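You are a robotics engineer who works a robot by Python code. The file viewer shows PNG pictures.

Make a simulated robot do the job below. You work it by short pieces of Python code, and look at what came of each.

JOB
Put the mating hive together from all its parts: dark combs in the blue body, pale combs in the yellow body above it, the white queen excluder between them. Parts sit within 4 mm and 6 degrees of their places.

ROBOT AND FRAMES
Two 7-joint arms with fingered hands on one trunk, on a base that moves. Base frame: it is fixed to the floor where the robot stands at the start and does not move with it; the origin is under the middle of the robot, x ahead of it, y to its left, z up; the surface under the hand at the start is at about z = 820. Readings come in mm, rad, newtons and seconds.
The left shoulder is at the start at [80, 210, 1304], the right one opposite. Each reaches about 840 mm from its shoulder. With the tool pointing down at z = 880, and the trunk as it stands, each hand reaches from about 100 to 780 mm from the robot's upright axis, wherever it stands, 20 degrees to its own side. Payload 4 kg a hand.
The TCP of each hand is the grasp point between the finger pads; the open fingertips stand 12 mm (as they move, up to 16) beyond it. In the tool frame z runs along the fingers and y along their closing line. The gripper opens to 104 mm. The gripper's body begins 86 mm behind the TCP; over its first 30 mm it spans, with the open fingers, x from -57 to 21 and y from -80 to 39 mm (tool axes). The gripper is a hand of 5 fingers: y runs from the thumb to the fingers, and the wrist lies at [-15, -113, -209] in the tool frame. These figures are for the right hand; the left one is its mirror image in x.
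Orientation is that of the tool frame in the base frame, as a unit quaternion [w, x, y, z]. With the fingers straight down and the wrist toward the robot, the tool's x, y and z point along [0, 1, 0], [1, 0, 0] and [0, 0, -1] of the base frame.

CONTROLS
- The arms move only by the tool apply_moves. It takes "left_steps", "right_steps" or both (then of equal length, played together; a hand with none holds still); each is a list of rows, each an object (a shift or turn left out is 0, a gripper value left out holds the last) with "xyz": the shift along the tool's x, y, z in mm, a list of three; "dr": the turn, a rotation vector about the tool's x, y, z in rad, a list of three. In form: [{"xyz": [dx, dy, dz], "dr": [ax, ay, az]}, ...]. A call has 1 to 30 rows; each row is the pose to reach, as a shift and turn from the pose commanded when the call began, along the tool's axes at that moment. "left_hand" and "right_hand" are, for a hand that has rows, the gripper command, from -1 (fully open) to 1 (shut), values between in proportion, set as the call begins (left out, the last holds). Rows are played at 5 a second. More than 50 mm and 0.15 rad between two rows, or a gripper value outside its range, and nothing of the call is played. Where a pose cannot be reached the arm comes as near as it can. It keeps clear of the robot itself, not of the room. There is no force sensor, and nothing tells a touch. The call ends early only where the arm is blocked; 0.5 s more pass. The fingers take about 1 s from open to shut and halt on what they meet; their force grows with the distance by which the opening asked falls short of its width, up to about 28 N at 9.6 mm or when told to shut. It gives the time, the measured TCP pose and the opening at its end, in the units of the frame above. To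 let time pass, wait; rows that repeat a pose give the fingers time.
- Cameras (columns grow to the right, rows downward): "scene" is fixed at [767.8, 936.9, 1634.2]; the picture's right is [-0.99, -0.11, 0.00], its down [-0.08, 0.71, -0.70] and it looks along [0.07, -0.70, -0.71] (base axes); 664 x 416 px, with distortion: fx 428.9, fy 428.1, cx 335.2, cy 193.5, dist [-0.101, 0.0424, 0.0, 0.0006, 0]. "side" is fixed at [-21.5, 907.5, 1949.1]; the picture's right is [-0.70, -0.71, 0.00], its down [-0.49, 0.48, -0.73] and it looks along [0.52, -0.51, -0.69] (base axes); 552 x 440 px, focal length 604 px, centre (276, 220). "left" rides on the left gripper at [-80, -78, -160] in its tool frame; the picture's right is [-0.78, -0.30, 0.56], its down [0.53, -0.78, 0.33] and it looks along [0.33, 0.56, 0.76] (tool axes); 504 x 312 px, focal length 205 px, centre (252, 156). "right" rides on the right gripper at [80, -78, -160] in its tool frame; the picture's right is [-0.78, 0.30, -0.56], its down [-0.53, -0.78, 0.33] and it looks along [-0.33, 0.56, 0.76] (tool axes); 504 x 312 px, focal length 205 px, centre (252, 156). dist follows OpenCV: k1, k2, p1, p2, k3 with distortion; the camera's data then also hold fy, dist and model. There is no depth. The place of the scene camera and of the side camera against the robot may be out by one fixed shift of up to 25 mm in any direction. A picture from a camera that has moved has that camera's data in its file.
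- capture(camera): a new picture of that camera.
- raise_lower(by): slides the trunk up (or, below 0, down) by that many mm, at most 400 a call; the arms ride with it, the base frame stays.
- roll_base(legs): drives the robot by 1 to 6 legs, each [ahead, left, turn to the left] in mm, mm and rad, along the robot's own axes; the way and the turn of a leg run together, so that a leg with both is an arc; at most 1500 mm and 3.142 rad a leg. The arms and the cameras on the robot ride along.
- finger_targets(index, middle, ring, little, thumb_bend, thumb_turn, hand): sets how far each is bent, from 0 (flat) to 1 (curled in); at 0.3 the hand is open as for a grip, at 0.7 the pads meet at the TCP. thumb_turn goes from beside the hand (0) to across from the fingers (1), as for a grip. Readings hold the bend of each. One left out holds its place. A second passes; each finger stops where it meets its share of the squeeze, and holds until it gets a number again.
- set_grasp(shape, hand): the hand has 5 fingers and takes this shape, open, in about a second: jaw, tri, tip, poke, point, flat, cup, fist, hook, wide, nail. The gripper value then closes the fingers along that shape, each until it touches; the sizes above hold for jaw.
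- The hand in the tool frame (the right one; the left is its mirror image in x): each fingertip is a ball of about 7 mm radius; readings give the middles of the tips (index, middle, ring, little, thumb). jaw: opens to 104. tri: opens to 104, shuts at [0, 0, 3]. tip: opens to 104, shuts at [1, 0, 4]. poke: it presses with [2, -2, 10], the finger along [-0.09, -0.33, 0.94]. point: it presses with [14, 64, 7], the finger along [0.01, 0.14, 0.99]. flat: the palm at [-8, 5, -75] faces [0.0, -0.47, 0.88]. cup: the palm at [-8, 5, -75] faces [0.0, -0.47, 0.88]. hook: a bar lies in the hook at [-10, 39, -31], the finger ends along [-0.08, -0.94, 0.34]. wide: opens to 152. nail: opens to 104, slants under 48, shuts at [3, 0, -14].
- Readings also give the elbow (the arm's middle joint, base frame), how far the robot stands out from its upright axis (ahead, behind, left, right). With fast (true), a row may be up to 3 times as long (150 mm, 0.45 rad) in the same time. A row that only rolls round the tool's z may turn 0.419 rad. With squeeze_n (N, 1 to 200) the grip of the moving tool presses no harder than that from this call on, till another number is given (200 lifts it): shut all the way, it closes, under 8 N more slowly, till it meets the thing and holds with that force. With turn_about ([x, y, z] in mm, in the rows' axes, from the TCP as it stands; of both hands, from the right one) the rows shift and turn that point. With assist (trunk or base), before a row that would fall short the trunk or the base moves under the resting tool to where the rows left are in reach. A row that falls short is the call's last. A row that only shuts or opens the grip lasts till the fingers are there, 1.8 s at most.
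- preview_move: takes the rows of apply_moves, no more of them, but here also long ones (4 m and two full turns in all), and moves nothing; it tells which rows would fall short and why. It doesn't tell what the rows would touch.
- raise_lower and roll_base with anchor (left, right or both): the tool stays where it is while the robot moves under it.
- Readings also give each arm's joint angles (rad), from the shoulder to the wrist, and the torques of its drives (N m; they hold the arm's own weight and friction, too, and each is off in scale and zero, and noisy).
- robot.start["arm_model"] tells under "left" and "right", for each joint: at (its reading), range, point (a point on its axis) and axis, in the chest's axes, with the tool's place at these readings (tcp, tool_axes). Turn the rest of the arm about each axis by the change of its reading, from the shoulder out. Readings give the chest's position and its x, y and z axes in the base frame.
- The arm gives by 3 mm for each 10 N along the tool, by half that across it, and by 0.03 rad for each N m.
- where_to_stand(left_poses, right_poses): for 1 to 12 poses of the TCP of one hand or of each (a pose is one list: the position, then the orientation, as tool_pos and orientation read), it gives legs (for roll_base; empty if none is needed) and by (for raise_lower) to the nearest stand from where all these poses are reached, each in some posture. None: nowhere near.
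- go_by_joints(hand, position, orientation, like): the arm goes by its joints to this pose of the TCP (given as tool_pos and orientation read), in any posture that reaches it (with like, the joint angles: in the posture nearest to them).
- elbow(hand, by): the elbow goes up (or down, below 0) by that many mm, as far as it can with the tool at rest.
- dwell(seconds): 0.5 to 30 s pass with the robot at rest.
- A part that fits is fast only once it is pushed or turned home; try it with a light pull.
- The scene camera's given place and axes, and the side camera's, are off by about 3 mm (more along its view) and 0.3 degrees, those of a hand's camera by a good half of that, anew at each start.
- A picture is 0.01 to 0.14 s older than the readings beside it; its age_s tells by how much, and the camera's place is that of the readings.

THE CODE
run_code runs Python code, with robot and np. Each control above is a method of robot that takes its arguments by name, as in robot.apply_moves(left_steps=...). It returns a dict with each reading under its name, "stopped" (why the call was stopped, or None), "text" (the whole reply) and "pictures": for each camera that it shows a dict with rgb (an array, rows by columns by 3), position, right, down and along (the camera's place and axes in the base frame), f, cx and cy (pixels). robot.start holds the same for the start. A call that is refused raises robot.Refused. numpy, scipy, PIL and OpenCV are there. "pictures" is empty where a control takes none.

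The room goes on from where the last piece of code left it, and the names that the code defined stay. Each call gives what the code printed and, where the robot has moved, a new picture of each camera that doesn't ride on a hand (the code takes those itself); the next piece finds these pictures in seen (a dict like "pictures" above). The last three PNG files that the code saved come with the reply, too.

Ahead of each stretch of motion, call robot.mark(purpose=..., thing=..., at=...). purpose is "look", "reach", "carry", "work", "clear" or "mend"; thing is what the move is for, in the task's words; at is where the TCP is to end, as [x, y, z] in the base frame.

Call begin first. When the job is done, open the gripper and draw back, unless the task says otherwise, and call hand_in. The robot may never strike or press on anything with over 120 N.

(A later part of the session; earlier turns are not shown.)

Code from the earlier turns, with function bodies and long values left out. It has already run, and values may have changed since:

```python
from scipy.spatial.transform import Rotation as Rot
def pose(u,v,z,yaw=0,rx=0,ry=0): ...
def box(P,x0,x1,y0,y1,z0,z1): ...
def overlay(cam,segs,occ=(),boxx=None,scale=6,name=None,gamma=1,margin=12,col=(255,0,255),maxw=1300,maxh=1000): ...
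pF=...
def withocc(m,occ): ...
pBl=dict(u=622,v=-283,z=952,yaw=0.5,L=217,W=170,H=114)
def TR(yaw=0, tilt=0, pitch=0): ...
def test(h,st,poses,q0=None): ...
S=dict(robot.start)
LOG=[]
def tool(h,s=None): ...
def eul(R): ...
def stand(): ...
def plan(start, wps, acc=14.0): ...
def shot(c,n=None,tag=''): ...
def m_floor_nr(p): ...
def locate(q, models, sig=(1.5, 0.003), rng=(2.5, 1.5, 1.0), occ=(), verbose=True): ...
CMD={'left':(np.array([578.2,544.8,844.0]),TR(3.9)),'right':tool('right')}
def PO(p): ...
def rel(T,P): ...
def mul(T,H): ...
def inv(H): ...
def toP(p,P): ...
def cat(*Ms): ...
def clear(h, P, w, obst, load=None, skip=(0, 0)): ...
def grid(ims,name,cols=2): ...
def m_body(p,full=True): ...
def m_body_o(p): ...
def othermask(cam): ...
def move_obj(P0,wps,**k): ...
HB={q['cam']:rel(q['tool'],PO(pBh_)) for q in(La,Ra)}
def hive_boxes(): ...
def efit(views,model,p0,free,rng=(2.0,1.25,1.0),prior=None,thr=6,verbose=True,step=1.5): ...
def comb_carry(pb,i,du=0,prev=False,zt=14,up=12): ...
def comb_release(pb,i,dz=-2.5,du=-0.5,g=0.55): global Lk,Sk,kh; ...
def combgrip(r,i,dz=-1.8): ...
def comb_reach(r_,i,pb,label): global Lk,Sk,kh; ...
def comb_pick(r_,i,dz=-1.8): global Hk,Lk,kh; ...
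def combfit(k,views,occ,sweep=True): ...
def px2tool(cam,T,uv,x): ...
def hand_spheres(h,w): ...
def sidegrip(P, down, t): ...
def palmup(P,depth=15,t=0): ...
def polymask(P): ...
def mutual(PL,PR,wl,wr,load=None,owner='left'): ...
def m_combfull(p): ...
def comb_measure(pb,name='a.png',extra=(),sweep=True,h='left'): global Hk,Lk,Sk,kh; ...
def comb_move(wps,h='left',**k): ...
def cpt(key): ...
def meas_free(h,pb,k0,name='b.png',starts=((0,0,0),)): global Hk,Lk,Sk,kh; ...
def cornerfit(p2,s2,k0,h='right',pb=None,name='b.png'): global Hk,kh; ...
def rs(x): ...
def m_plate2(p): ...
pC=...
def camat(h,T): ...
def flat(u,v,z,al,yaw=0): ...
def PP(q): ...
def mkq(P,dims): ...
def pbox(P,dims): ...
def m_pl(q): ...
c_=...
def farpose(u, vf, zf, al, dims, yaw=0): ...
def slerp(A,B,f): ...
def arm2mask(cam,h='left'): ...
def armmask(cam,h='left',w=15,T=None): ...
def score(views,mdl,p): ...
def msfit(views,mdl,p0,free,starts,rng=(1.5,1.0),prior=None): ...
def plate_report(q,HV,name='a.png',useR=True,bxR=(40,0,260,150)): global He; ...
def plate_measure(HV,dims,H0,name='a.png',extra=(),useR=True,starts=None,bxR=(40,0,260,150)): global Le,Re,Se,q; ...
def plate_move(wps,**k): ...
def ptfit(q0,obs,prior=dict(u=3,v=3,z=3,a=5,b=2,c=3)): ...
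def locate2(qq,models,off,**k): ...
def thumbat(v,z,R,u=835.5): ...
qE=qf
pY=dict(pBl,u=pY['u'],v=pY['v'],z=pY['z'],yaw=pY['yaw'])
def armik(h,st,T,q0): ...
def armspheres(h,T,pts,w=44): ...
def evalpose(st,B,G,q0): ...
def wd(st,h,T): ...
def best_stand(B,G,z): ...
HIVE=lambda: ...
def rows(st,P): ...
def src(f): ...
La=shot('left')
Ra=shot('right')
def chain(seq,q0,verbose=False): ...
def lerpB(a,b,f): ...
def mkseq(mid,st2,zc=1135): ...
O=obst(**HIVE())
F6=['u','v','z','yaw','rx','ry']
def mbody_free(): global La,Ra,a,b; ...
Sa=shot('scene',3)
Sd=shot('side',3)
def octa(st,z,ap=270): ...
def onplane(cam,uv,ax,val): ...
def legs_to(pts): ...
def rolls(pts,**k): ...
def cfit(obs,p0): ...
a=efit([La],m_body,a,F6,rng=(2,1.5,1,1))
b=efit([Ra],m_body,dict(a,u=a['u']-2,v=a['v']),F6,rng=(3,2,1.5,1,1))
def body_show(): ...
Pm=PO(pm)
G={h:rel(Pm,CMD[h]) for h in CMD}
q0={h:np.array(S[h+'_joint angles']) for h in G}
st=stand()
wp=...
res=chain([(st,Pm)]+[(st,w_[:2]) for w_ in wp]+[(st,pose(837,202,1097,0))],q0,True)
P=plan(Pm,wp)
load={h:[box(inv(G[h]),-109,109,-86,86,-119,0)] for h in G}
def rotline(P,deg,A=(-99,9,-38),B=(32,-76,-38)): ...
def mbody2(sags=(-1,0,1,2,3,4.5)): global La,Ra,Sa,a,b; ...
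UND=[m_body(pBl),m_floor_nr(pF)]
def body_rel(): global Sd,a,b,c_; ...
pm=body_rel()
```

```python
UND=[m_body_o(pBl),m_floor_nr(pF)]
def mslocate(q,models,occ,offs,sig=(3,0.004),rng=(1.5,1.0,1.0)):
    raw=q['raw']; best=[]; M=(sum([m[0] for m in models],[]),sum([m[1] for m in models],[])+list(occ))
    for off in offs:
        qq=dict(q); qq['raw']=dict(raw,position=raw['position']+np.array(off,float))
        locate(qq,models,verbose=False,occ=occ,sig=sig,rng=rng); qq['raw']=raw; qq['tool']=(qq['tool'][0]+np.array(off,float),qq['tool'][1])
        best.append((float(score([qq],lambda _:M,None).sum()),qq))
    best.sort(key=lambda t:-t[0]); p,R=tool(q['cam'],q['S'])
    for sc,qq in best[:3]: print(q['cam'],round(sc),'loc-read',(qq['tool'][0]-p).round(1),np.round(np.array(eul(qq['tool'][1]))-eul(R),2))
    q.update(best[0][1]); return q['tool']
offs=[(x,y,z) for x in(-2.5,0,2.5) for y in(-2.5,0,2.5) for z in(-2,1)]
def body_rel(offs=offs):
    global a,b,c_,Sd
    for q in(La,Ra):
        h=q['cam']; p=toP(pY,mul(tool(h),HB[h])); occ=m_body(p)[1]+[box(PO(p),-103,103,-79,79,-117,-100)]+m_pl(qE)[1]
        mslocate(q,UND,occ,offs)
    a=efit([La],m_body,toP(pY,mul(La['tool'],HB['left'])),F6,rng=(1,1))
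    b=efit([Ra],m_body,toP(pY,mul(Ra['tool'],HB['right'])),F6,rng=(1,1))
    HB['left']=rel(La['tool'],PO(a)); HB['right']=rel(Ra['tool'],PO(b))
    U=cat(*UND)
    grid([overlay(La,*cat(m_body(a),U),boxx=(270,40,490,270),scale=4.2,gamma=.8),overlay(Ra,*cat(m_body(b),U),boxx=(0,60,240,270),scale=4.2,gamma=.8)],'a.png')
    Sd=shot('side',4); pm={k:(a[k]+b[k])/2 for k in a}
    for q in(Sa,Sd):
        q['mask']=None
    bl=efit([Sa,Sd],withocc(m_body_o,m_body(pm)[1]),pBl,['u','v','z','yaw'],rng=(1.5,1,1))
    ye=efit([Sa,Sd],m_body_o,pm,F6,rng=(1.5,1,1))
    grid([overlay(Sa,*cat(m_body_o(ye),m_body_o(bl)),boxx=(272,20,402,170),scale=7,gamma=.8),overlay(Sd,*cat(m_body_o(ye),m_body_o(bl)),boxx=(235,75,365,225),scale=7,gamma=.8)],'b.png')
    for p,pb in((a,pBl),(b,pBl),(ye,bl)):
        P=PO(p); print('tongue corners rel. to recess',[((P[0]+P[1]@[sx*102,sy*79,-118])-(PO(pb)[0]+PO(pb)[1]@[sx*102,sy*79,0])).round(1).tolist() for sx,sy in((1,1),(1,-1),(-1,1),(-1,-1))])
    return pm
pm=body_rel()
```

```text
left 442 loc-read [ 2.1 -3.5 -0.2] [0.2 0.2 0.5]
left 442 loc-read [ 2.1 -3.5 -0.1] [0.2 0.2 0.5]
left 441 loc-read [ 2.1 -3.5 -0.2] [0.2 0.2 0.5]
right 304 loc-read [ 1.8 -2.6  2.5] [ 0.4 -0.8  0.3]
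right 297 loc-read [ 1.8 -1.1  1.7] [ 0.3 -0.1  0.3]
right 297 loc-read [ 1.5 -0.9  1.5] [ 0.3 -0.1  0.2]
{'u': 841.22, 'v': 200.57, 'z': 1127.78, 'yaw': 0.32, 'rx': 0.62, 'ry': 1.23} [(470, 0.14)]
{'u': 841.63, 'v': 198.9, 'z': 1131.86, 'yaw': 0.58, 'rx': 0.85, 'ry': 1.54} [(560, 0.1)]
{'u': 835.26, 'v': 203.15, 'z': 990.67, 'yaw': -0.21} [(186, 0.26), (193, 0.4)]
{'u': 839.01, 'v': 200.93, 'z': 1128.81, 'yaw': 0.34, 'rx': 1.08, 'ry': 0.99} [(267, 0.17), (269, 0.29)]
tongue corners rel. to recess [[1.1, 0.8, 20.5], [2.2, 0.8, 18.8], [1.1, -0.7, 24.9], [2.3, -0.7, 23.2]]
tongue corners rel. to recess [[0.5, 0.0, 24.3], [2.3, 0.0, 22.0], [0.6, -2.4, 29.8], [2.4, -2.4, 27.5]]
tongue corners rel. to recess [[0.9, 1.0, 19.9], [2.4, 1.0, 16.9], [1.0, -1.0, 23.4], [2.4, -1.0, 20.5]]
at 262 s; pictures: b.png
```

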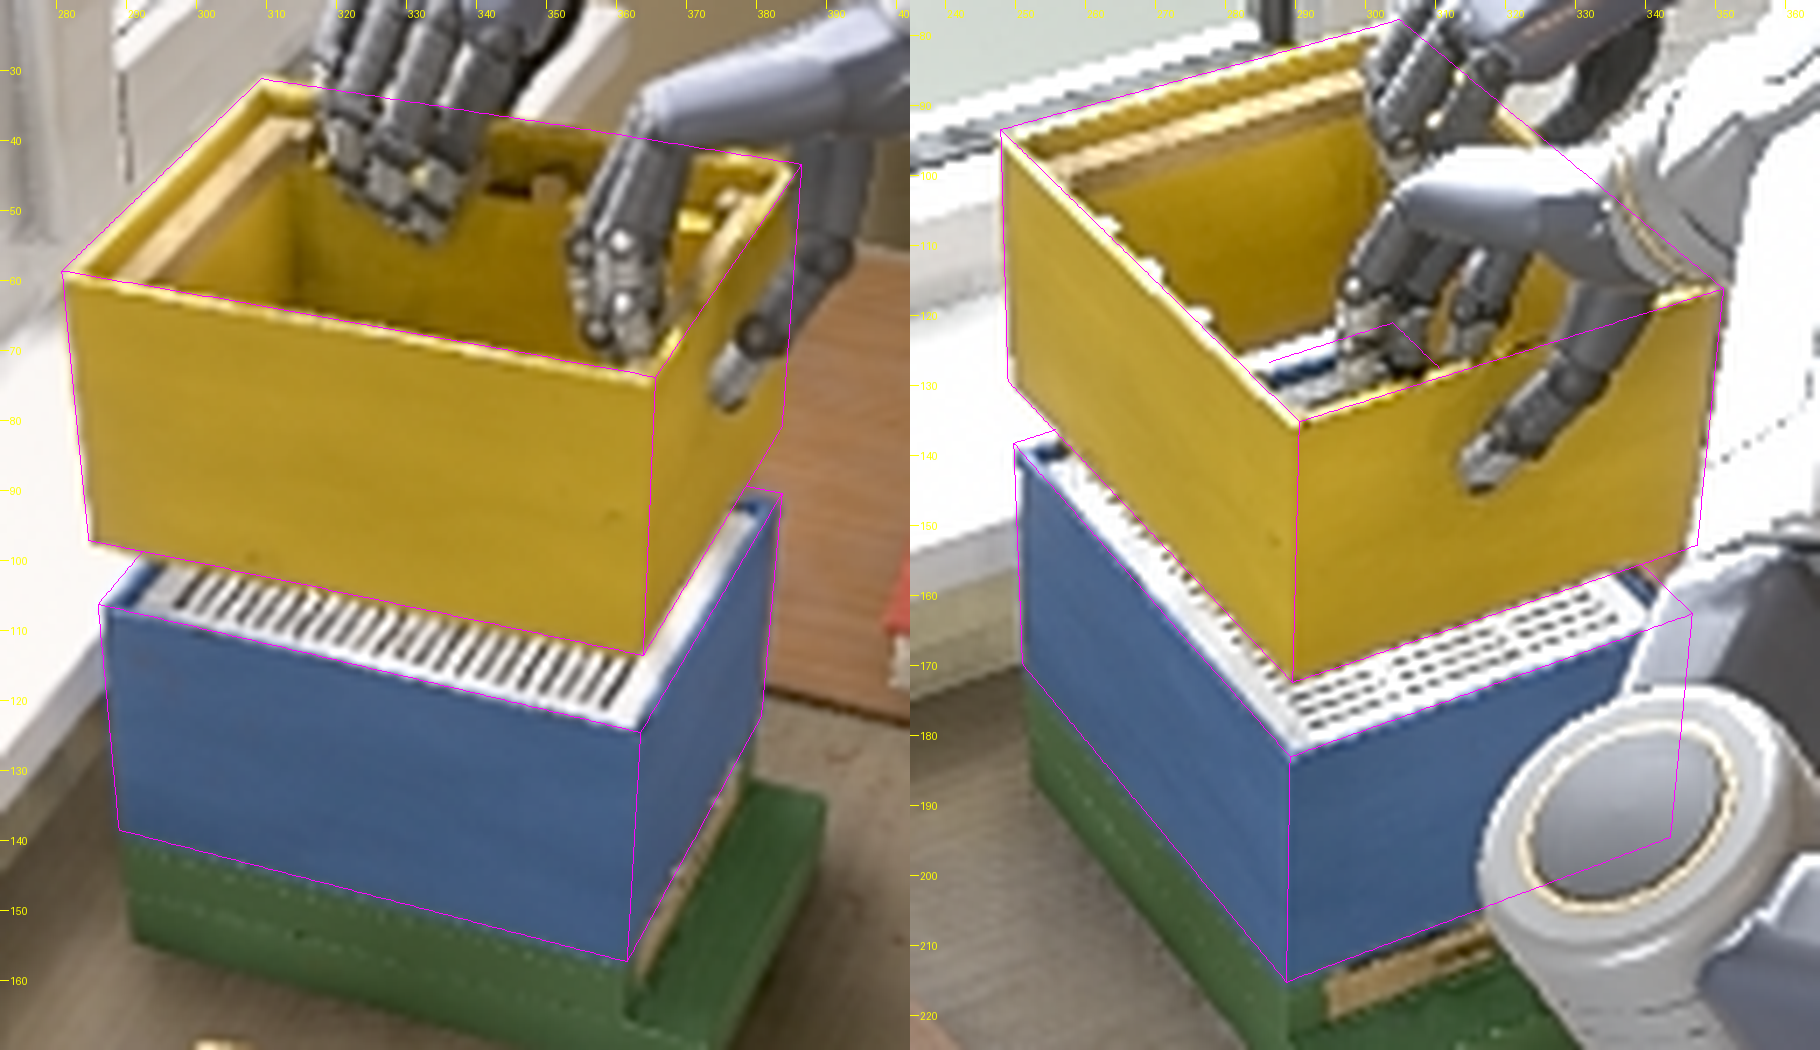

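```python
Pm=pose(841.1,200.4,1128,0.37,0.75,1.25)
Bc=pose(837,201.8,1110.5,-0.1,0.1,0.0)
move_obj(Pm,[(*Bc,8)],free=False)
mbody2(sags=(-1,0,1))
offs2=[(x,y,z) for x in(0,2) for y in(-3,-0.5) for z in(0,)]
import os
def body_rel(offs=offs2):
    global a,b,c_,Sd,bl,ye
    for q in(La,Ra):
        h=q['cam']; p=toP(pY,mul(tool(h),HB[h])); occ=m_body(p)[1]+[box(PO(p),-103,103,-79,79,-117,-100)]+m_pl(qE)[1]
        mslocate(q,UND,occ,offs)
    a=efit([La],m_body,toP(pY,mul(La['tool'],HB['left'])),F6,rng=(1,1))
    b=efit([Ra],m_body,toP(pY,mul(Ra['tool'],HB['right'])),F6,rng=(1,1))
    HB['left']=rel(La['tool'],PO(a)); HB['right']=rel(Ra['tool'],PO(b))
    U=cat(*UND)
    grid([overlay(La,*cat(m_body(a),U),boxx=(270,40,490,270),scale=4.,gamma=.8),overlay(Ra,*cat(m_body(b),U),boxx=(0,60,240,270),scale=4.,gamma=.8)],'a.png')
    Sd=shot('side',4); pm={k:(a[k]+b[k])/2 for k in a}
    bl=efit([Sa,Sd],withocc(m_body_o,m_body(pm)[1]),pBl,['u','v','z','yaw'],rng=(1.5,1,1))
    ye=efit([Sa,Sd],m_body_o,pm,F6,rng=(1.5,1,1))
    grid([overlay(Sa,*cat(m_body_o(ye),m_body_o(bl)),boxx=(272,20,402,170),scale=7,gamma=.8),overlay(Sd,*cat(m_body_o(ye),m_body_o(bl)),boxx=(235,75,365,225),scale=7,gamma=.8)],'b.png')
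    for p,pb in((a,pBl),(b,pBl),(ye,bl)):
        P=PO(p); print('tongue corners rel. to recess',[((P[0]+P[1]@[sx*102,sy*79,-118])-(PO(pb)[0]+PO(pb)[1]@[sx*102,sy*79,0])).round(1).tolist() for sx,sy in((1,1),(1,-1),(-1,1),(-1,-1))])
    print(S['left_joint torques'],S['right_joint torques'])
    return pm
pm=body_rel()
```

```text
t=263.6 left [ 735.   215.1 1074.2] ypr [-1.18, -6.78, 19.72] w 9.2 elbow [ 382.6  363.4 1197.3] chest z 1300.2
t=263.6 right [ 862.7  129.5 1080.1] ypr [89.88, -9.16, -16.2] w 8.5 elbow [ 559.6 -107.1 1132.7] chest z 1300.2
left [362. 361. 361.]
{'u': 832.82, 'v': 207.16, 'z': 1110.98, 'yaw': -0.16, 'rx': -1.21, 'ry': -0.73} [(475, 0.13)]
right [148. 334. 363.]
{'u': 832.83, 'v': 205.91, 'z': 1112.3, 'yaw': 0.17, 'rx': -2.25, 'ry': -0.21} [(527, 0.21)]
[364.1] [362.2]
left TCP in body [-98.3   8.4 -35.4] [[-85.5, 2.9, -40.9], [-85.1, 19.8, -33.7], [-84.9, 34.9, -23.6], [-89.2, 44.5, -7.0], [-113.1, 9.7, -38.6]]
right TCP in body [ 29.5 -75.2 -35.3] [[28.5, -63.6, -37.9], [40.4, -63.5, -33.5], [57.8, -63.9, -25.9], [67.1, -73.3, -10.7], [31.5, -90.6, -40.5]]
left 433 loc-read [ 1.6 -3.   0.3] [0.2 0.1 0.6]
left 432 loc-read [ 1.6 -3.   0.3] [0.2 0.1 0.6]
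left 430 loc-read [ 0.7 -2.6  1.8] [ 0.2 -0.1  0. ]
right 275 loc-read [ 1.3 -1.1  2.5] [ 0.2 -0.1 -0.2]
right 275 loc-read [ 1.8 -1.1  2.4] [ 0.2 -0.1 -0.1]
right 132 loc-read [ 1.1 -1.8 -7.5] [ 0.1 -0.2  0.1]
{'u': 834.51, 'v': 204.17, 'z': 1111.01, 'yaw': 0.07, 'rx': -0.61, 'ry': -0.65} [(479, 0.13)]
{'u': 833.85, 'v': 204.68, 'z': 1114.89, 'yaw': 0.31, 'rx': -2.12, 'ry': -0.37} [(529, 0.21)]
{'u': 834.79, 'v': 204.64, 'z': 992.34, 'yaw': 0.15} [(187, 0.26), (189, 0.27)]
{'u': 832.49, 'v': 205.7, 'z': 1112.43, 'yaw': -0.22, 'rx': -0.11, 'ry': -1.02} [(259, 0.2), (252, 0.33)]
tongue corners rel. to recess [[-1.4, 1.4, 5.3], [-0.9, 1.4, 7.0], [-1.4, 0.8, 3.0], [-0.9, 0.8, 4.7]]
tongue corners rel. to recess [[-2.9, -0.8, 6.7], [-1.8, -0.7, 12.6], [-2.9, -2.3, 5.4], [-1.8, -2.2, 11.2]]
tongue corners rel. to recess [[0.3, 0.2, 3.8], [-0.7, 0.2, 4.1], [0.3, 1.5, 0.1], [-0.7, 1.5, 0.4]]
[-0.81, 15.43, 5.9, 4.48, -0.82, 0.7, 0.19] [-0.15, 14.06, 2.59, 8.33, 1.42, 1.43, 0.1]
at 264 s; pictures: scene, side, a.png, b.png
```

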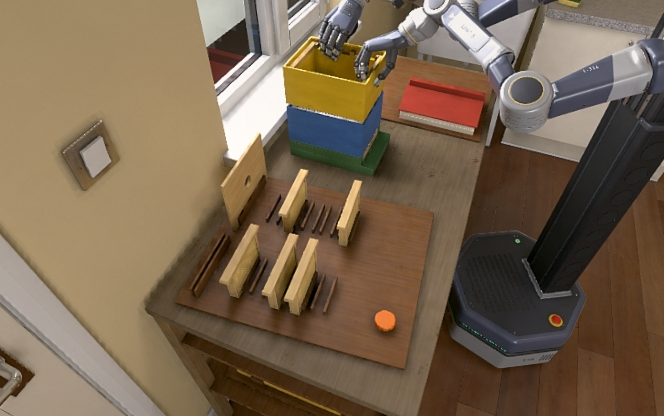

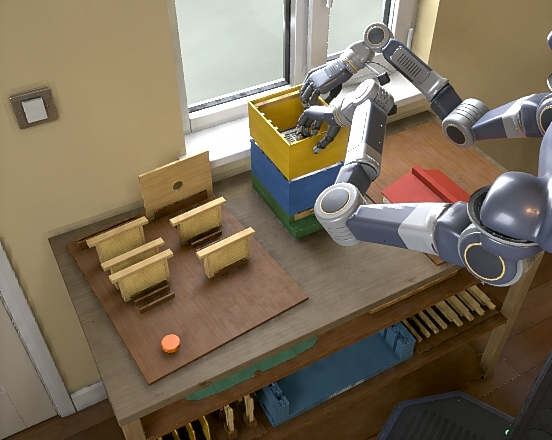

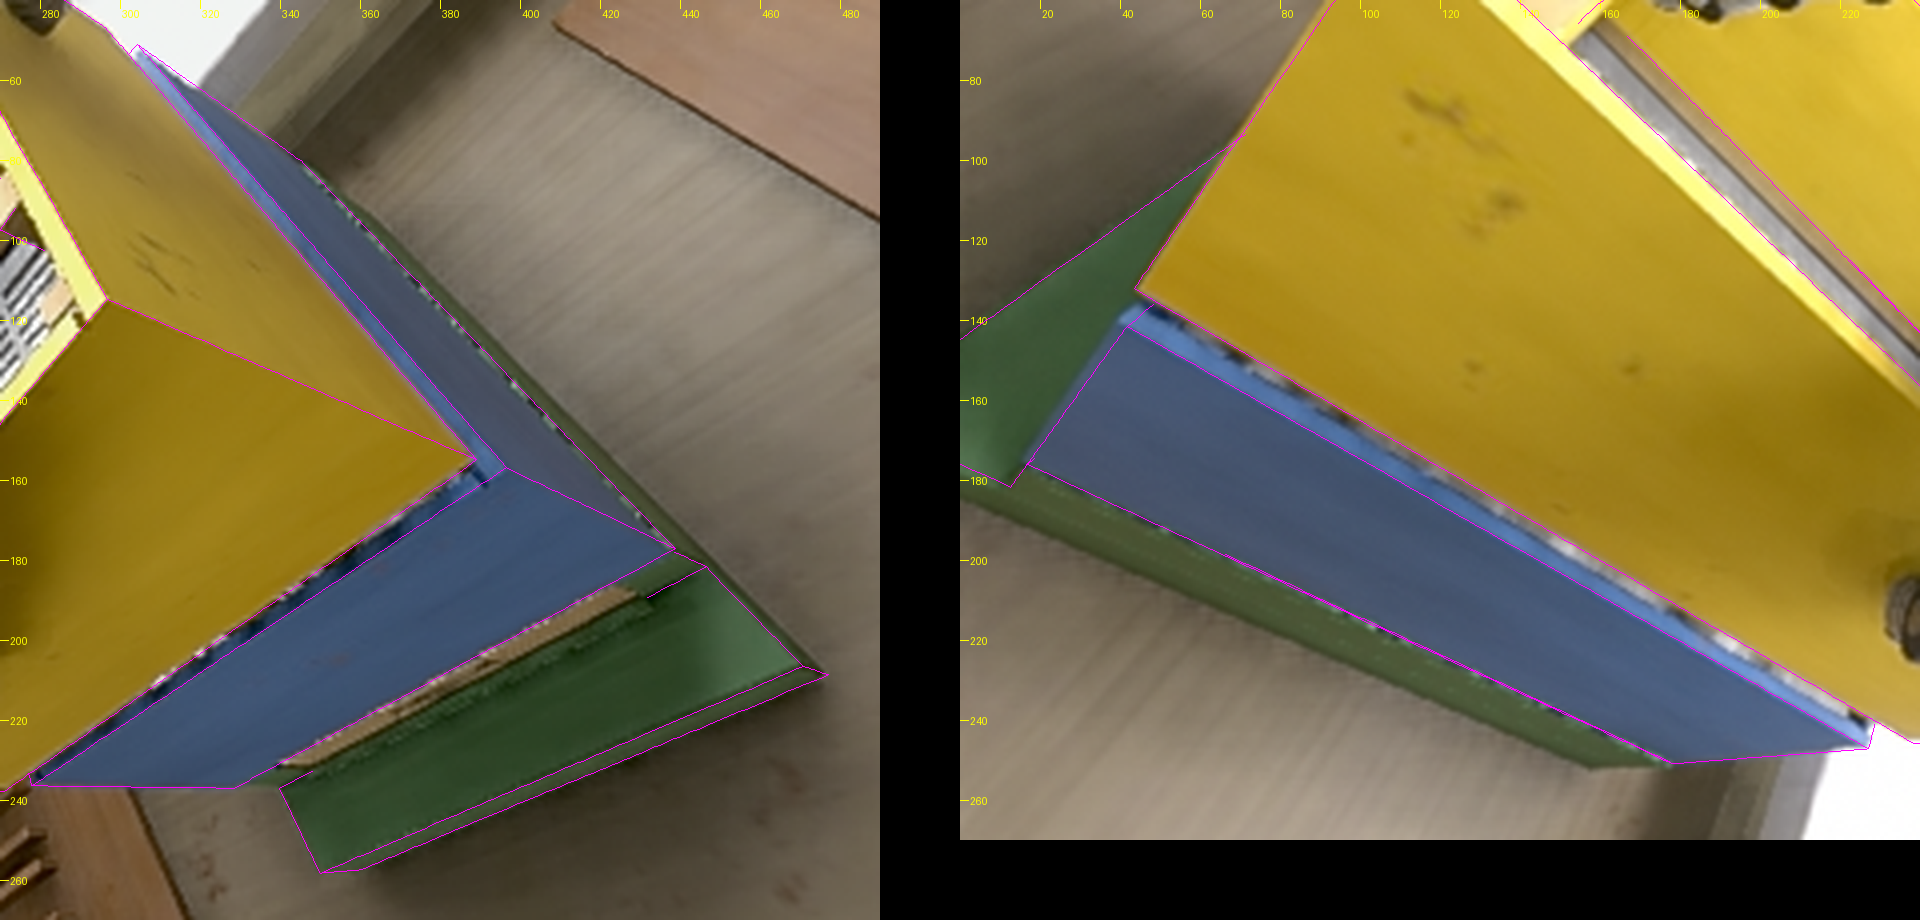

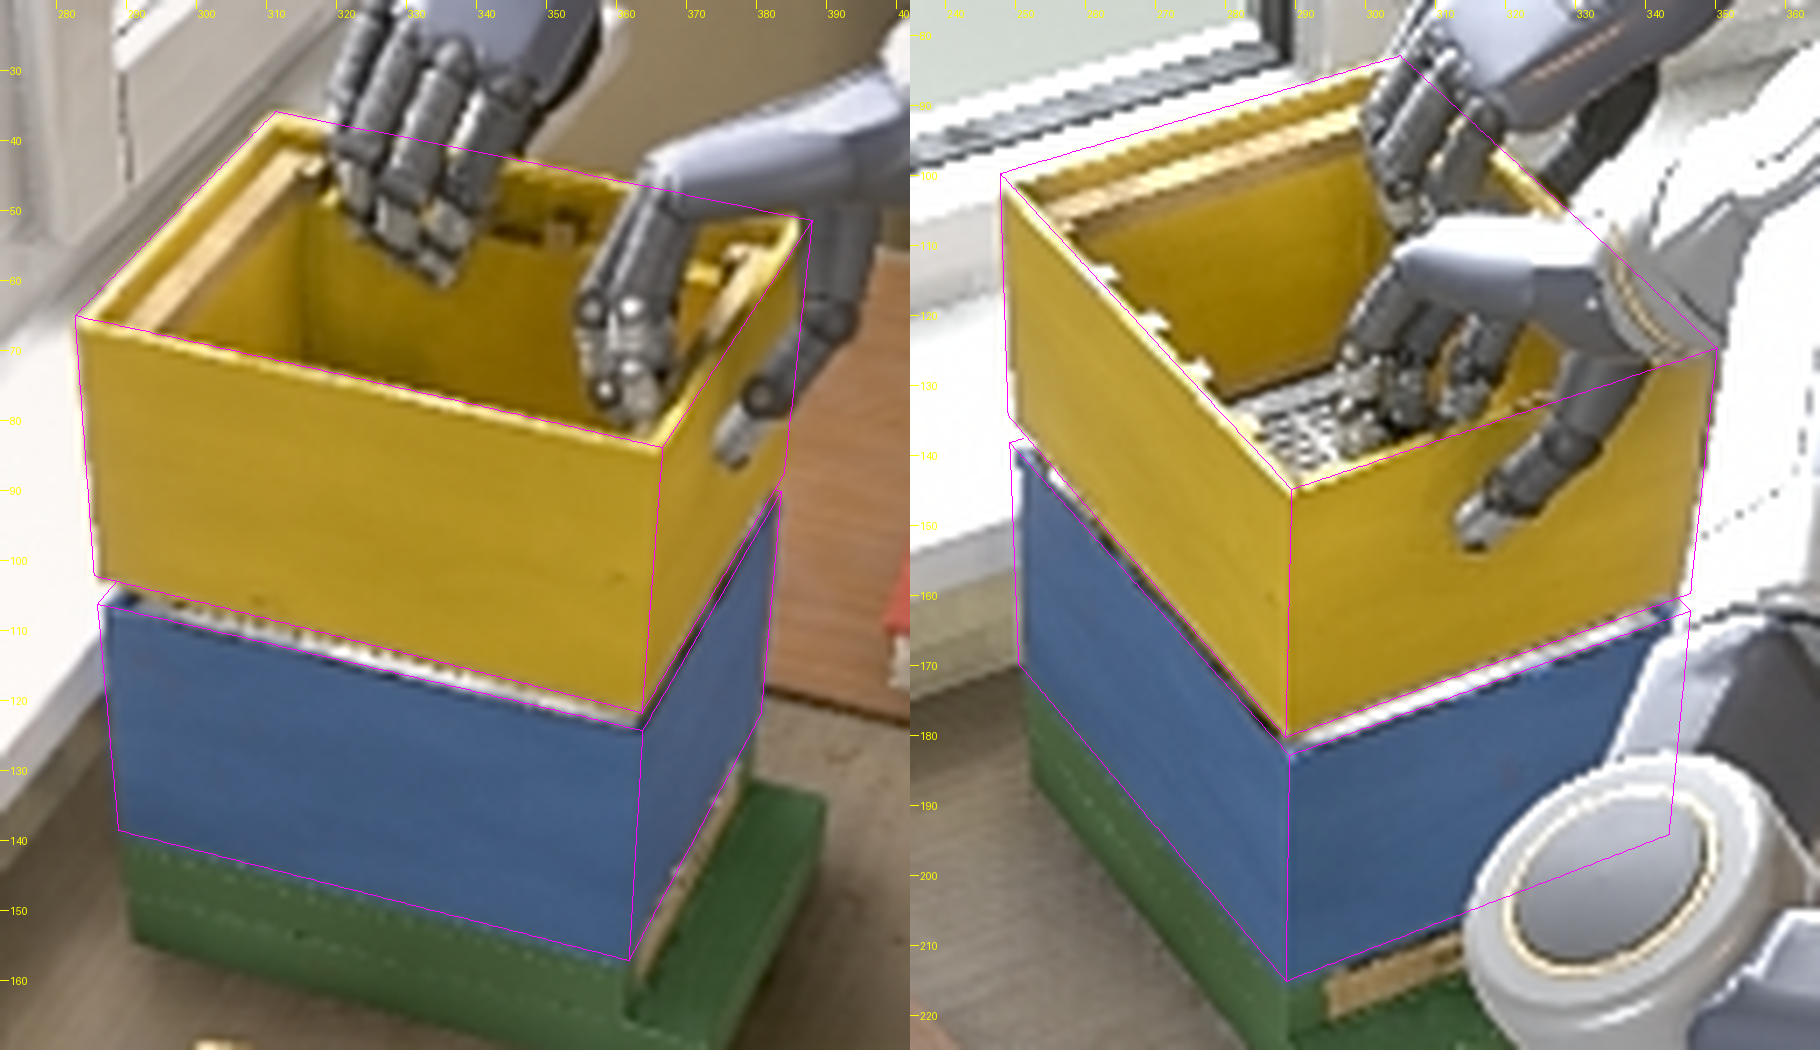

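```python
Pm=pose(834.8,204.1,1111,0.0,-0.55,-0.75)
Bc=pose(837,201.8,1096,-0.1,0,0)
move_obj(Pm,[(*pose(837,201.8,1107.5,-0.1,0,0),5,1.5),(*Bc,4)],free=False)
mbody2(sags=(-1,0,1))
pm=body_rel()
```

```text
t=265.0 left [ 736.4  213.  1063.6] ypr [-1.33, -6.32, 20.49] w 9.8 elbow [ 382.9  358.9 1194.3] chest z 1301.2
t=265.0 right [ 864.5  127.4 1063.2] ypr [89.85, -10.13, -15.6] w 8.5 elbow [ 556.5 -113.1 1125.4] chest z 1301.2
left [354. 354. 354.]
{'u': 835.14, 'v': 204.81, 'z': 1098.61, 'yaw': -0.43, 'rx': -0.23, 'ry': -0.23} [(473, 0.1)]
right [427. 336. 361.]
{'u': 835.57, 'v': 202.81, 'z': 1098.55, 'yaw': -0.48, 'rx': -0.02, 'ry': -0.06} [(553, 0.15)]
[354.4] [427.6]
left TCP in body [-98.9   7.6 -34.6] [[-87.7, 2.2, -40.0], [-87.1, 19.1, -32.8], [-86.1, 32.3, -23.3], [-90.6, 43.4, -7.4], [-113.3, 9.0, -38.0]]
right TCP in body [ 29.5 -75.2 -35.4] [[28.4, -63.6, -38.3], [40.3, -63.3, -34.0], [57.8, -63.3, -26.5], [67.3, -72.3, -11.2], [31.7, -90.6, -40.3]]
left 339 loc-read [-0.  -3.8  1.3] [0.2 0.1 0.3]
left 339 loc-read [-0.1 -3.8  1.3] [0.2 0.1 0.3]
left 332 loc-read [ 0.5 -3.7  0.2] [0.  0.2 0.8]
right 271 loc-read [ 1.4 -2.  -0. ] [ 0.3 -0.4  0.1]
right 268 loc-read [ 1.5 -1.  -2.6] [ 0.6 -0.8  0.2]
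right 257 loc-read [-1.1 -2.8  1.4] [ 0.2 -0.5 -0.2]
{'u': 835.23, 'v': 201.21, 'z': 1099.66, 'yaw': -0.21, 'rx': 0.09, 'ry': -0.14} [(473, 0.1)]
{'u': 836.66, 'v': 200.35, 'z': 1099.09, 'yaw': -0.17, 'rx': 0.42, 'ry': 0.01} [(553, 0.15)]
{'u': 835.39, 'v': 203.03, 'z': 987.91, 'yaw': -0.29} [(193, 0.14), (180, 0.11)]
{'u': 834.44, 'v': 202.26, 'z': 1098.58, 'yaw': -0.17, 'rx': 1.68, 'ry': -0.04} [(260, 0.24), (265, 0.36)]
tongue corners rel. to recess [[-1.3, -0.6, -6.0], [-1.6, -0.6, -6.2], [-1.3, -0.2, -6.5], [-1.6, -0.2, -6.7]]
tongue corners rel. to recess [[-0.3, -0.7, -6.3], [-0.4, -0.7, -7.5], [-0.3, -0.5, -6.3], [-0.4, -0.5, -7.5]]
tongue corners rel. to recess [[-1.0, 2.9, -4.9], [-0.7, 2.9, -9.5], [-1.0, 2.4, -5.0], [-0.7, 2.5, -9.7]]
[-0.65, 13.42, 4.36, 2.87, -0.34, 0.28, 0.37] [0.61, 12.7, 1.8, 7.84, 1.14, 0.86, 0.2]
at 265 s; pictures: scene, side, a.png, b.png
```

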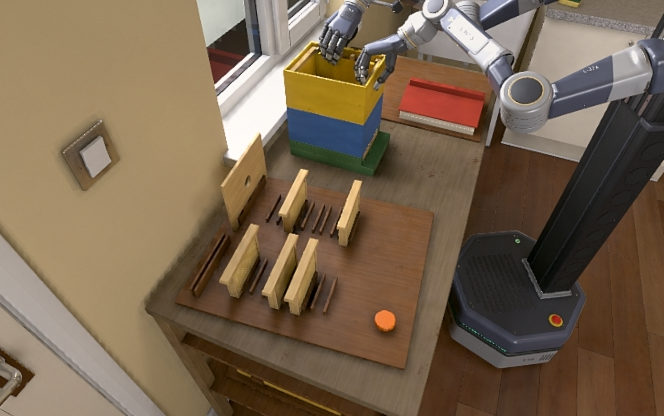

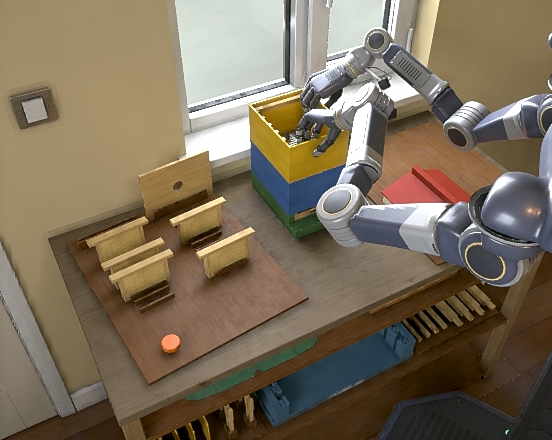

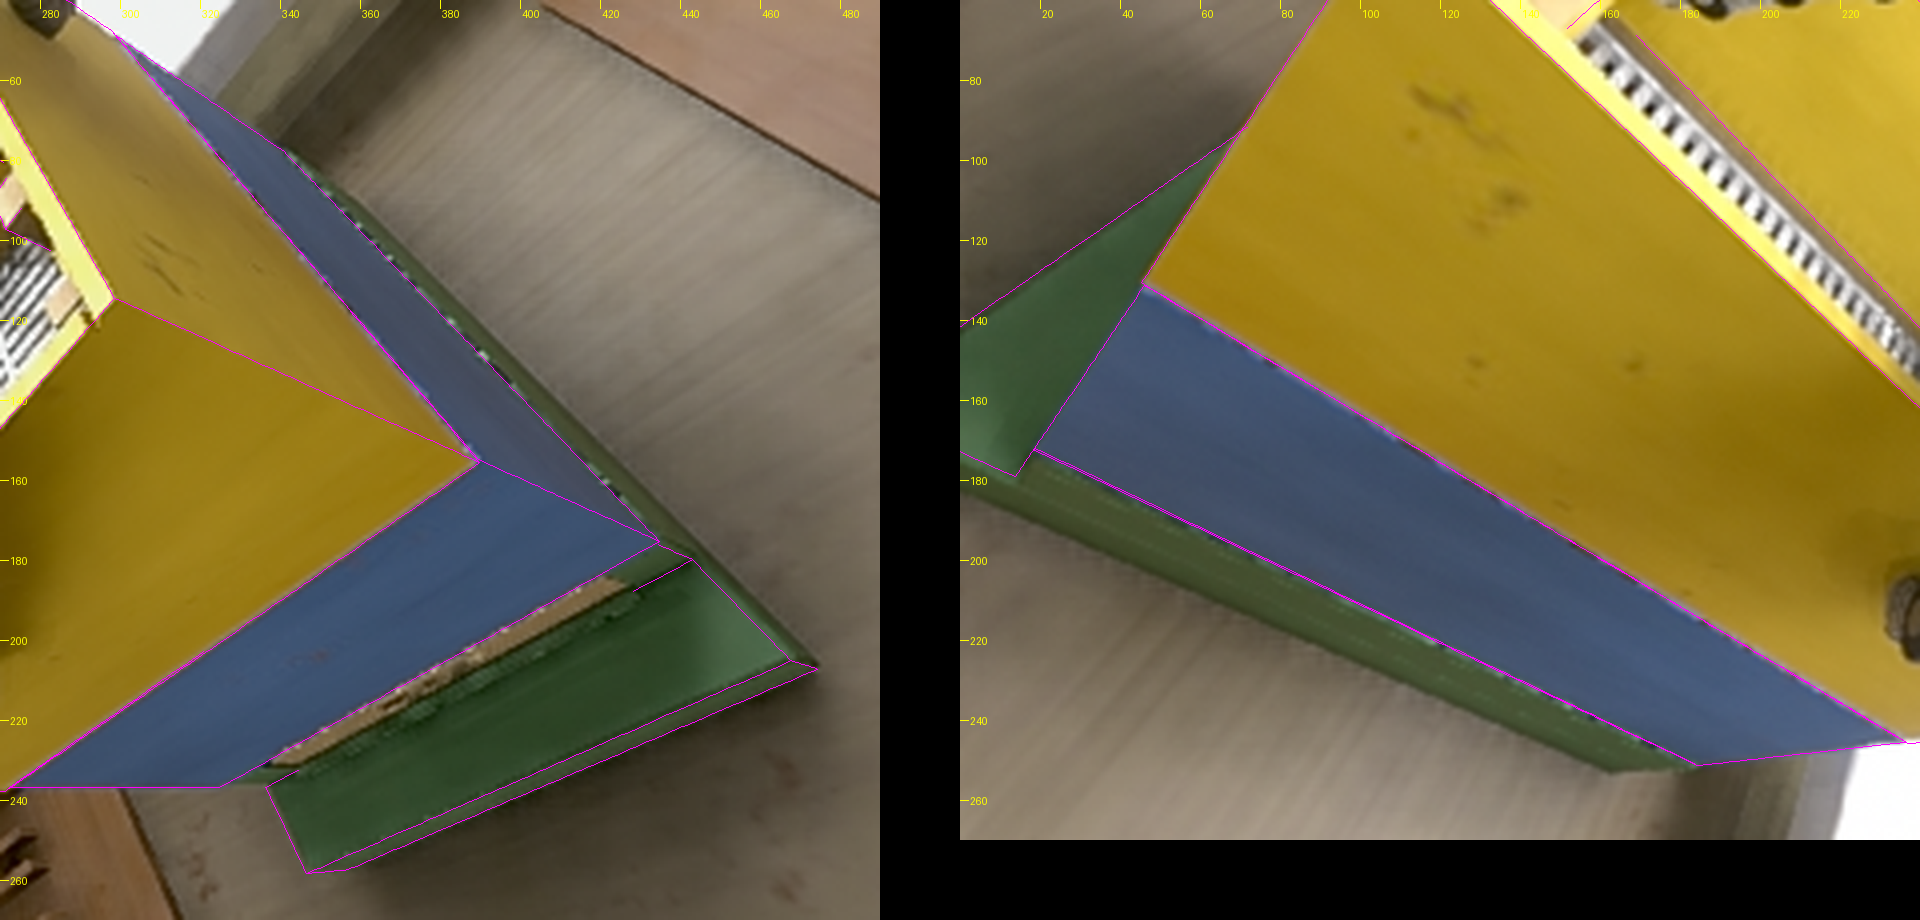

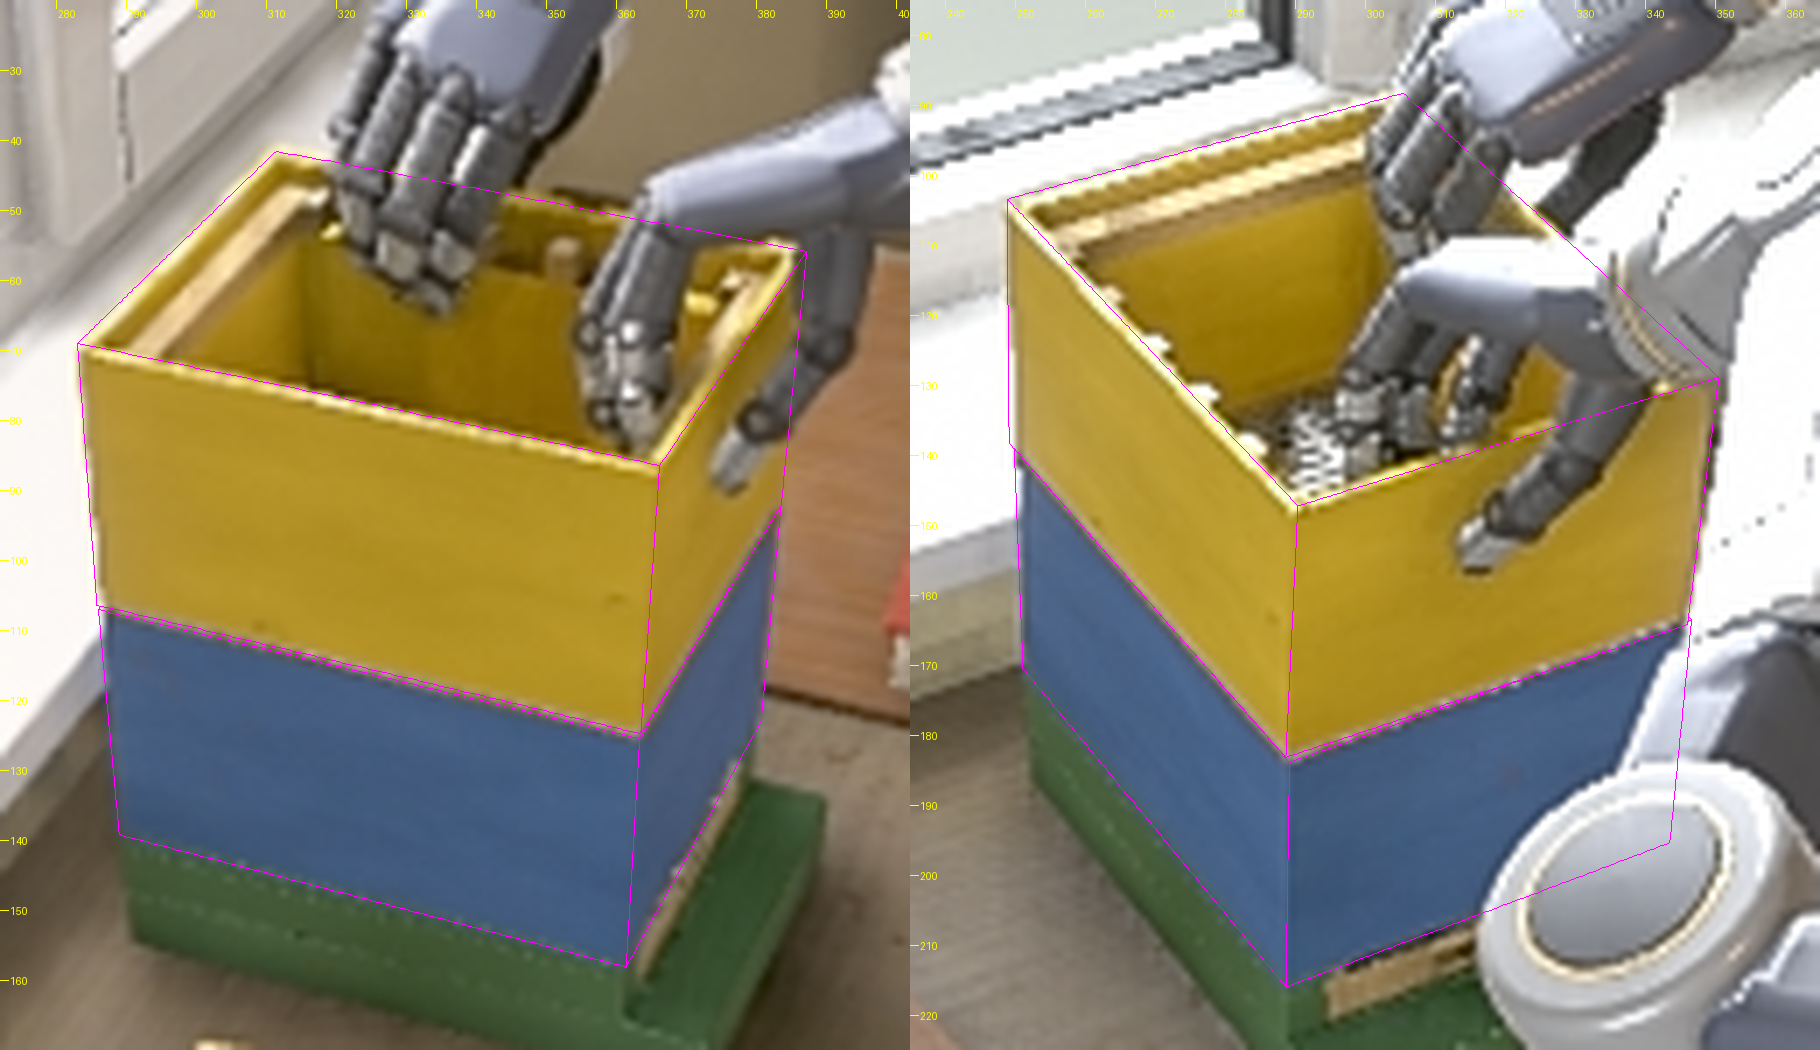

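```python
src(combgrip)
pY0=dict(pY)
pY=dict(pY,u=836.3,v=201.3,z=1098.2,yaw=-0.2,rx=0,ry=0)
HIVE=lambda: dict(blue=m_body(pBl)[1],yellow=m_body(pY)[1],combs=hive_boxes(),excl=m_pl(qE)[1],plates=m_plate2(pC)[1])
# joint angles in earlier comb picks
for s_ in LOG:
    if s_['left_shape']=='tri' and 10<s_['left_width']<17:
        t=tool('left',s_)[0]; print(s_['time_s'],t.round(),s_['left_joint angles'],s_['chest position'][2],tool('right',s_)[0].round())
qc=np.array([1.0,0.8,-0.8,1.2,0.5,-1.2,0.0])
poses={'c14':combgrip(1,4),'c11':combgrip(1,1),'c03':combgrip(0,3),'c00':combgrip(0,0),'up14':(combgrip(1,4)[0]+[0,0,300],combgrip(1,4)[1]),'s4up':(np.array([906,201,1225]),TR(0)),'s4':(np.array([906,201,1087]),TR(0)),'s0up':(np.array([766,201,1225]),TR(0)),'s0':(np.array([766,201,1087]),TR(0))}
for st in[(145,350,-42,1301),(145,350,-42,1360),(145,350,-30,1360),(145,300,-25,1380)]:
    print(st,{n:int(wd(st,'left',p)) for n,p in poses.items()})
```

```text
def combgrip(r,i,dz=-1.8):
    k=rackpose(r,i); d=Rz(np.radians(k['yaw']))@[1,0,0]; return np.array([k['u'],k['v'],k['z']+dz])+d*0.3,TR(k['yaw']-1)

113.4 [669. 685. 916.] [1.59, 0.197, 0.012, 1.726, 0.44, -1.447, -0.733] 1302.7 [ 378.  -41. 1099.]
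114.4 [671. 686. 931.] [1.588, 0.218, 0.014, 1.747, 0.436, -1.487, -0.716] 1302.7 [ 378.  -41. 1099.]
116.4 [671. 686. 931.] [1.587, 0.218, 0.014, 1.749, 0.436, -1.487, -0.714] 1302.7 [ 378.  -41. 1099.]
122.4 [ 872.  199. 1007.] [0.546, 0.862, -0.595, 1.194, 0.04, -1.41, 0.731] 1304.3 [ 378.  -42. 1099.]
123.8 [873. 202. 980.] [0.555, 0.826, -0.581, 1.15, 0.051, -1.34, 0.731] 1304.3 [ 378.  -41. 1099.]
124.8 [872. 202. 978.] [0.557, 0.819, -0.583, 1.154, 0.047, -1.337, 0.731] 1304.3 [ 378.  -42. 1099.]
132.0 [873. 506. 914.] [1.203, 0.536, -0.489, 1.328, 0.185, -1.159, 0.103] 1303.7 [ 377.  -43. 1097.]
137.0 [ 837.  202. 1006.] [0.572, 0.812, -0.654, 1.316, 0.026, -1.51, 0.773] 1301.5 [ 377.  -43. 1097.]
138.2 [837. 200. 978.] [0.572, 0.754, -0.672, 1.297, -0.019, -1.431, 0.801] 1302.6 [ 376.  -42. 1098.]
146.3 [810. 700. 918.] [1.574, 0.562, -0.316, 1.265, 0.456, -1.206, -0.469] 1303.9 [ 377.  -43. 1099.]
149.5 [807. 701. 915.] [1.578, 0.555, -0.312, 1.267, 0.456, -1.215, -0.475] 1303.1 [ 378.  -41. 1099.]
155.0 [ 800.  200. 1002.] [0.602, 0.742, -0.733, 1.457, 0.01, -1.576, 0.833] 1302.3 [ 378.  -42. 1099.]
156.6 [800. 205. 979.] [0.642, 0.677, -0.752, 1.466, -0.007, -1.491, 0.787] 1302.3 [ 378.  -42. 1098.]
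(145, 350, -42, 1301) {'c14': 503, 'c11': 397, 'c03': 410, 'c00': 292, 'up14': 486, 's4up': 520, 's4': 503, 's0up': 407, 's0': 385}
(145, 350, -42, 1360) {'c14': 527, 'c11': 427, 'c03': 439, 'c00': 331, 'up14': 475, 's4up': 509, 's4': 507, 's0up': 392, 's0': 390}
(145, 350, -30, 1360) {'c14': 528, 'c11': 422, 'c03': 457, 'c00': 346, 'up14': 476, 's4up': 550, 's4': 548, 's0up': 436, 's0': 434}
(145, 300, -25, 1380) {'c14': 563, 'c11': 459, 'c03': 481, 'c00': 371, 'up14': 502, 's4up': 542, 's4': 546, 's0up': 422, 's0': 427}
at 265 s; pictures: none, as the robot has not moved
```

```python
for s_ in LOG:
    if 195<s_['time_s']<226:
        t=tool('left',s_); print(s_['time_s'],t[0].round(),eul(t[1]),s_['left_width'],s_['left_joint angles'],s_['chest position'][2],tool('right',s_)[0].round())
poses['crown']=(np.array([953,506,978.]),TR(5)); poses['plug']=(np.array([531,702,845.]),TR(5))
for st in[(148,347,-30,1370),(148,360,-30,1400)]:
    print(st); test('left',st,poses,np.array([1.3,0.55,-0.3,1.2,0.4,-1.2,-0.4]))
```

```text
195.7 [ 891.  713. 1044.] [4.83, -0.1, -0.23] 141.9 [1.236, 1.061, -0.661, 1.007, 0.663, -1.25, -0.089] 1303.2 [768. 203. 977.]
196.8 [ 892.  713. 1044.] [4.83, -0.1, -0.23] 141.9 [1.236, 1.061, -0.661, 1.007, 0.663, -1.25, -0.089] 1303.2 [768. 203. 978.]
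197.5 [ 892.  713. 1044.] [4.83, -0.1, -0.23] 141.9 [1.236, 1.061, -0.661, 1.007, 0.663, -1.25, -0.089] 1303.3 [766. 204. 979.]
198.6 [ 892.  713. 1044.] [4.83, -0.1, -0.23] 141.9 [1.236, 1.061, -0.661, 1.007, 0.663, -1.25, -0.089] 1303.3 [767. 202. 981.]
200.0 [ 892.  714. 1044.] [4.83, -0.19, -0.31] 141.9 [1.236, 1.061, -0.661, 1.007, 0.663, -1.25, -0.089] 1303.5 [762. 204. 989.]
201.7 [ 892.  711. 1043.] [4.83, -0.1, -0.23] 100.8 [1.234, 1.063, -0.661, 1.002, 0.663, -1.248, -0.089] 1303.4 [761. 204. 989.]
204.8 [936. 716. 978.] [4.83, 0.26, 0.22] 20.4 [1.089, 1.108, -0.634, 0.623, 0.679, -0.997, -0.204] 1303.4 [ 613.   70. 1076.]
206.3 [936. 716. 977.] [4.83, 0.26, 0.22] 2.2 [1.089, 1.108, -0.634, 0.623, 0.679, -0.997, -0.204] 1303.4 [ 613.   70. 1076.]
207.7 [ 935.  716. 1020.] [4.83, 0.19, 0.31] 1.2 [1.103, 1.154, -0.621, 0.696, 0.668, -1.101, -0.168] 1303.4 [ 613.   70. 1076.]
213.3 [ 838.  289. 1127.] [92.35, 55.0, 1.74] 1.1 [0.473, 1.204, -0.422, 0.965, 0.773, -1.951, 2.136] 1303.0 [ 613.   69. 1074.]
215.1 [ 834.  297. 1038.] [102.33, 74.35, 12.3] 1.2 [0.557, 0.913, -0.278, 0.963, 0.895, -1.73, 1.911] 1303.0 [ 613.   69. 1074.]
216.6 [835. 301. 993.] [99.98, 79.2, 10.03] 1.1 [0.585, 0.833, -0.276, 0.885, 0.942, -1.607, 1.758] 1303.7 [ 613.   69. 1074.]
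218.2 [834. 302. 990.] [99.95, 79.11, 10.02] 48.7 [0.583, 0.831, -0.276, 0.885, 0.941, -1.606, 1.759] 1303.6 [ 613.   69. 1074.]
220.6 [835. 297. 969.] [97.03, 74.8, 6.83] 48.5 [0.559, 0.829, -0.298, 0.859, 0.876, -1.571, 1.766] 1303.6 [ 613.   69. 1074.]
(148, 347, -30, 1370)
c14        err 0.0 0.000 d 534 q [1.0, 0.68, 0.03, 0.82, 0.3, -0.92, -0.54] elbow [ 475.6  566.5 1124.1] wrist [ 739.4  710.7 1122.9]
c11        err 0.0 0.000 d 429 q [0.87, 0.26, 0.38, 1.42, 0.31, -1.15, -0.72] elbow [ 379.9  500.9 1075.6] wrist [ 601.7  698.3 1122.9]
c03        err 0.0 0.000 d 462 q [0.46, 0.38, 0.16, 1.26, -0.05, -0.99, -0.02] elbow [ 414.8  478.7 1084.5] wrist [ 711.7  507.2 1122.9]
c00        err 0.0 0.000 d 353 q [0.39, -0.09, 0.15, 1.75, -0.03, -1.03, 0.07] elbow [ 277.4  490.9 1073. ] wrist [ 574.   494.8 1122.9]
up14       err 0.0 0.000 d 476 q [0.75, 1.15, 0.48, 1.18, -0.14, -1.68, -0.56] elbow [ 583.7  538.9 1231.4] wrist [ 739.4  710.7 1422.9]
s4up       err 0.0 0.000 d 547 q [-0.17, 1.37, 0.5, 0.72, -0.75, -1.39, 0.31] elbow [ 538.8  294.4 1293.4] wrist [ 792.6  216.  1434.3]
s4         err 0.0 0.000 d 549 q [-0.21, 1.14, 0.65, 0.71, -0.8, -1.12, 0.36] elbow [ 511.2  300.1 1231.5] wrist [ 792.6  216.  1296.3]
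s0up       err 0.0 0.000 d 433 q [-0.8, 1.42, 1.15, 1.4, -1.34, -1.31, 0.0] elbow [ 376.1  197.1 1317.4] wrist [ 652.6  216.  1434.3]
s0         err 0.0 0.000 d 434 q [-0.83, 1.09, 1.24, 1.39, -1.09, -1.13, 0.1] elbow [ 360.4  227.1 1226.1] wrist [ 652.6  216.  1296.3]
crown      err 0.0 0.000 d 549 q [0.24, 1.03, 1.06, 0.71, -0.66, -0.83, -0.32] elbow [ 559.8  400.6 1208.5] wrist [ 838.7  511.  1187.3]
plug       err 0.0 0.000 d 396 q [0.01, 0.41, 2.13, 1.57, 0.31, -1.35, -1.64] elbow [ 426.2  409.9 1099.4] wrist [ 416.7  707.1 1054.2]
(148, 360, -30, 1400)
c14        err 0.0 0.000 d 543 q [0.99, 0.66, -0.01, 0.75, 0.32, -0.83, -0.54] elbow [ 471.7  576.7 1150.9] wrist [ 739.4  710.7 1122.9]
c11        err 0.0 0.000 d 441 q [0.86, 0.22, 0.35, 1.36, 0.33, -1.05, -0.71] elbow [ 368.5  509.5 1103.5] wrist [ 601.7  698.3 1122.9]
c03        err 0.0 0.000 d 478 q [0.45, 0.37, 0.14, 1.17, -0.07, -0.89, 0.03] elbow [ 411.6  491.3 1113.5] wrist [ 711.7  507.2 1122.9]
c00        err 0.0 0.000 d 375 q [0.37, -0.1, 0.11, 1.66, -0.07, -0.93, 0.14] elbow [ 274.1  505.9 1103.6] wrist [ 574.   494.8 1122.9]
up14       err 0.0 0.000 d 468 q [0.74, 1.05, 0.44, 1.23, -0.09, -1.64, -0.53] elbow [ 569.7  547.1 1236.3] wrist [ 739.4  710.7 1422.9]
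s4up       err 0.0 0.000 d 551 q [-0.15, 1.31, 0.39, 0.69, -0.65, -1.35, 0.39] elbow [ 540.4  317.3 1305.7] wrist [ 792.6  216.  1434.3]
s4         err 0.0 0.000 d 560 q [-0.16, 1.11, 0.48, 0.61, -0.71, -1.08, 0.48] elbow [ 517.6  328.8 1250.5] wrist [ 792.6  216.  1296.3]
s0up       err 0.0 0.000 d 438 q [-0.8, 1.32, 1.13, 1.38, -1.27, -1.3, 0.07] elbow [ 374.7  216.4 1319.3] wrist [ 652.6  216.  1434.3]
s0         err 0.0 0.000 d 449 q [-0.82, 1.01, 1.2, 1.32, -1.05, -1.1, 0.2] elbow [ 360.6  253.2 1234.6] wrist [ 652.6  216.  1296.3]
crown      err 0.0 0.000 d 559 q [0.26, 1.0, 1.02, 0.62, -0.66, -0.75, -0.26] elbow [ 555.4  419.4 1229.3] wrist [ 838.7  511.  1187.3]
plug       err 0.0 0.000 d 414 q [0.29, -0.39, 0.92, 1.49, 0.86, -0.8, -0.94] elbow [ 197.2  514.9 1127.2] wrist [ 416.7  707.  1054.2]
at 265 s; pictures: none, as the robot has not moved
```

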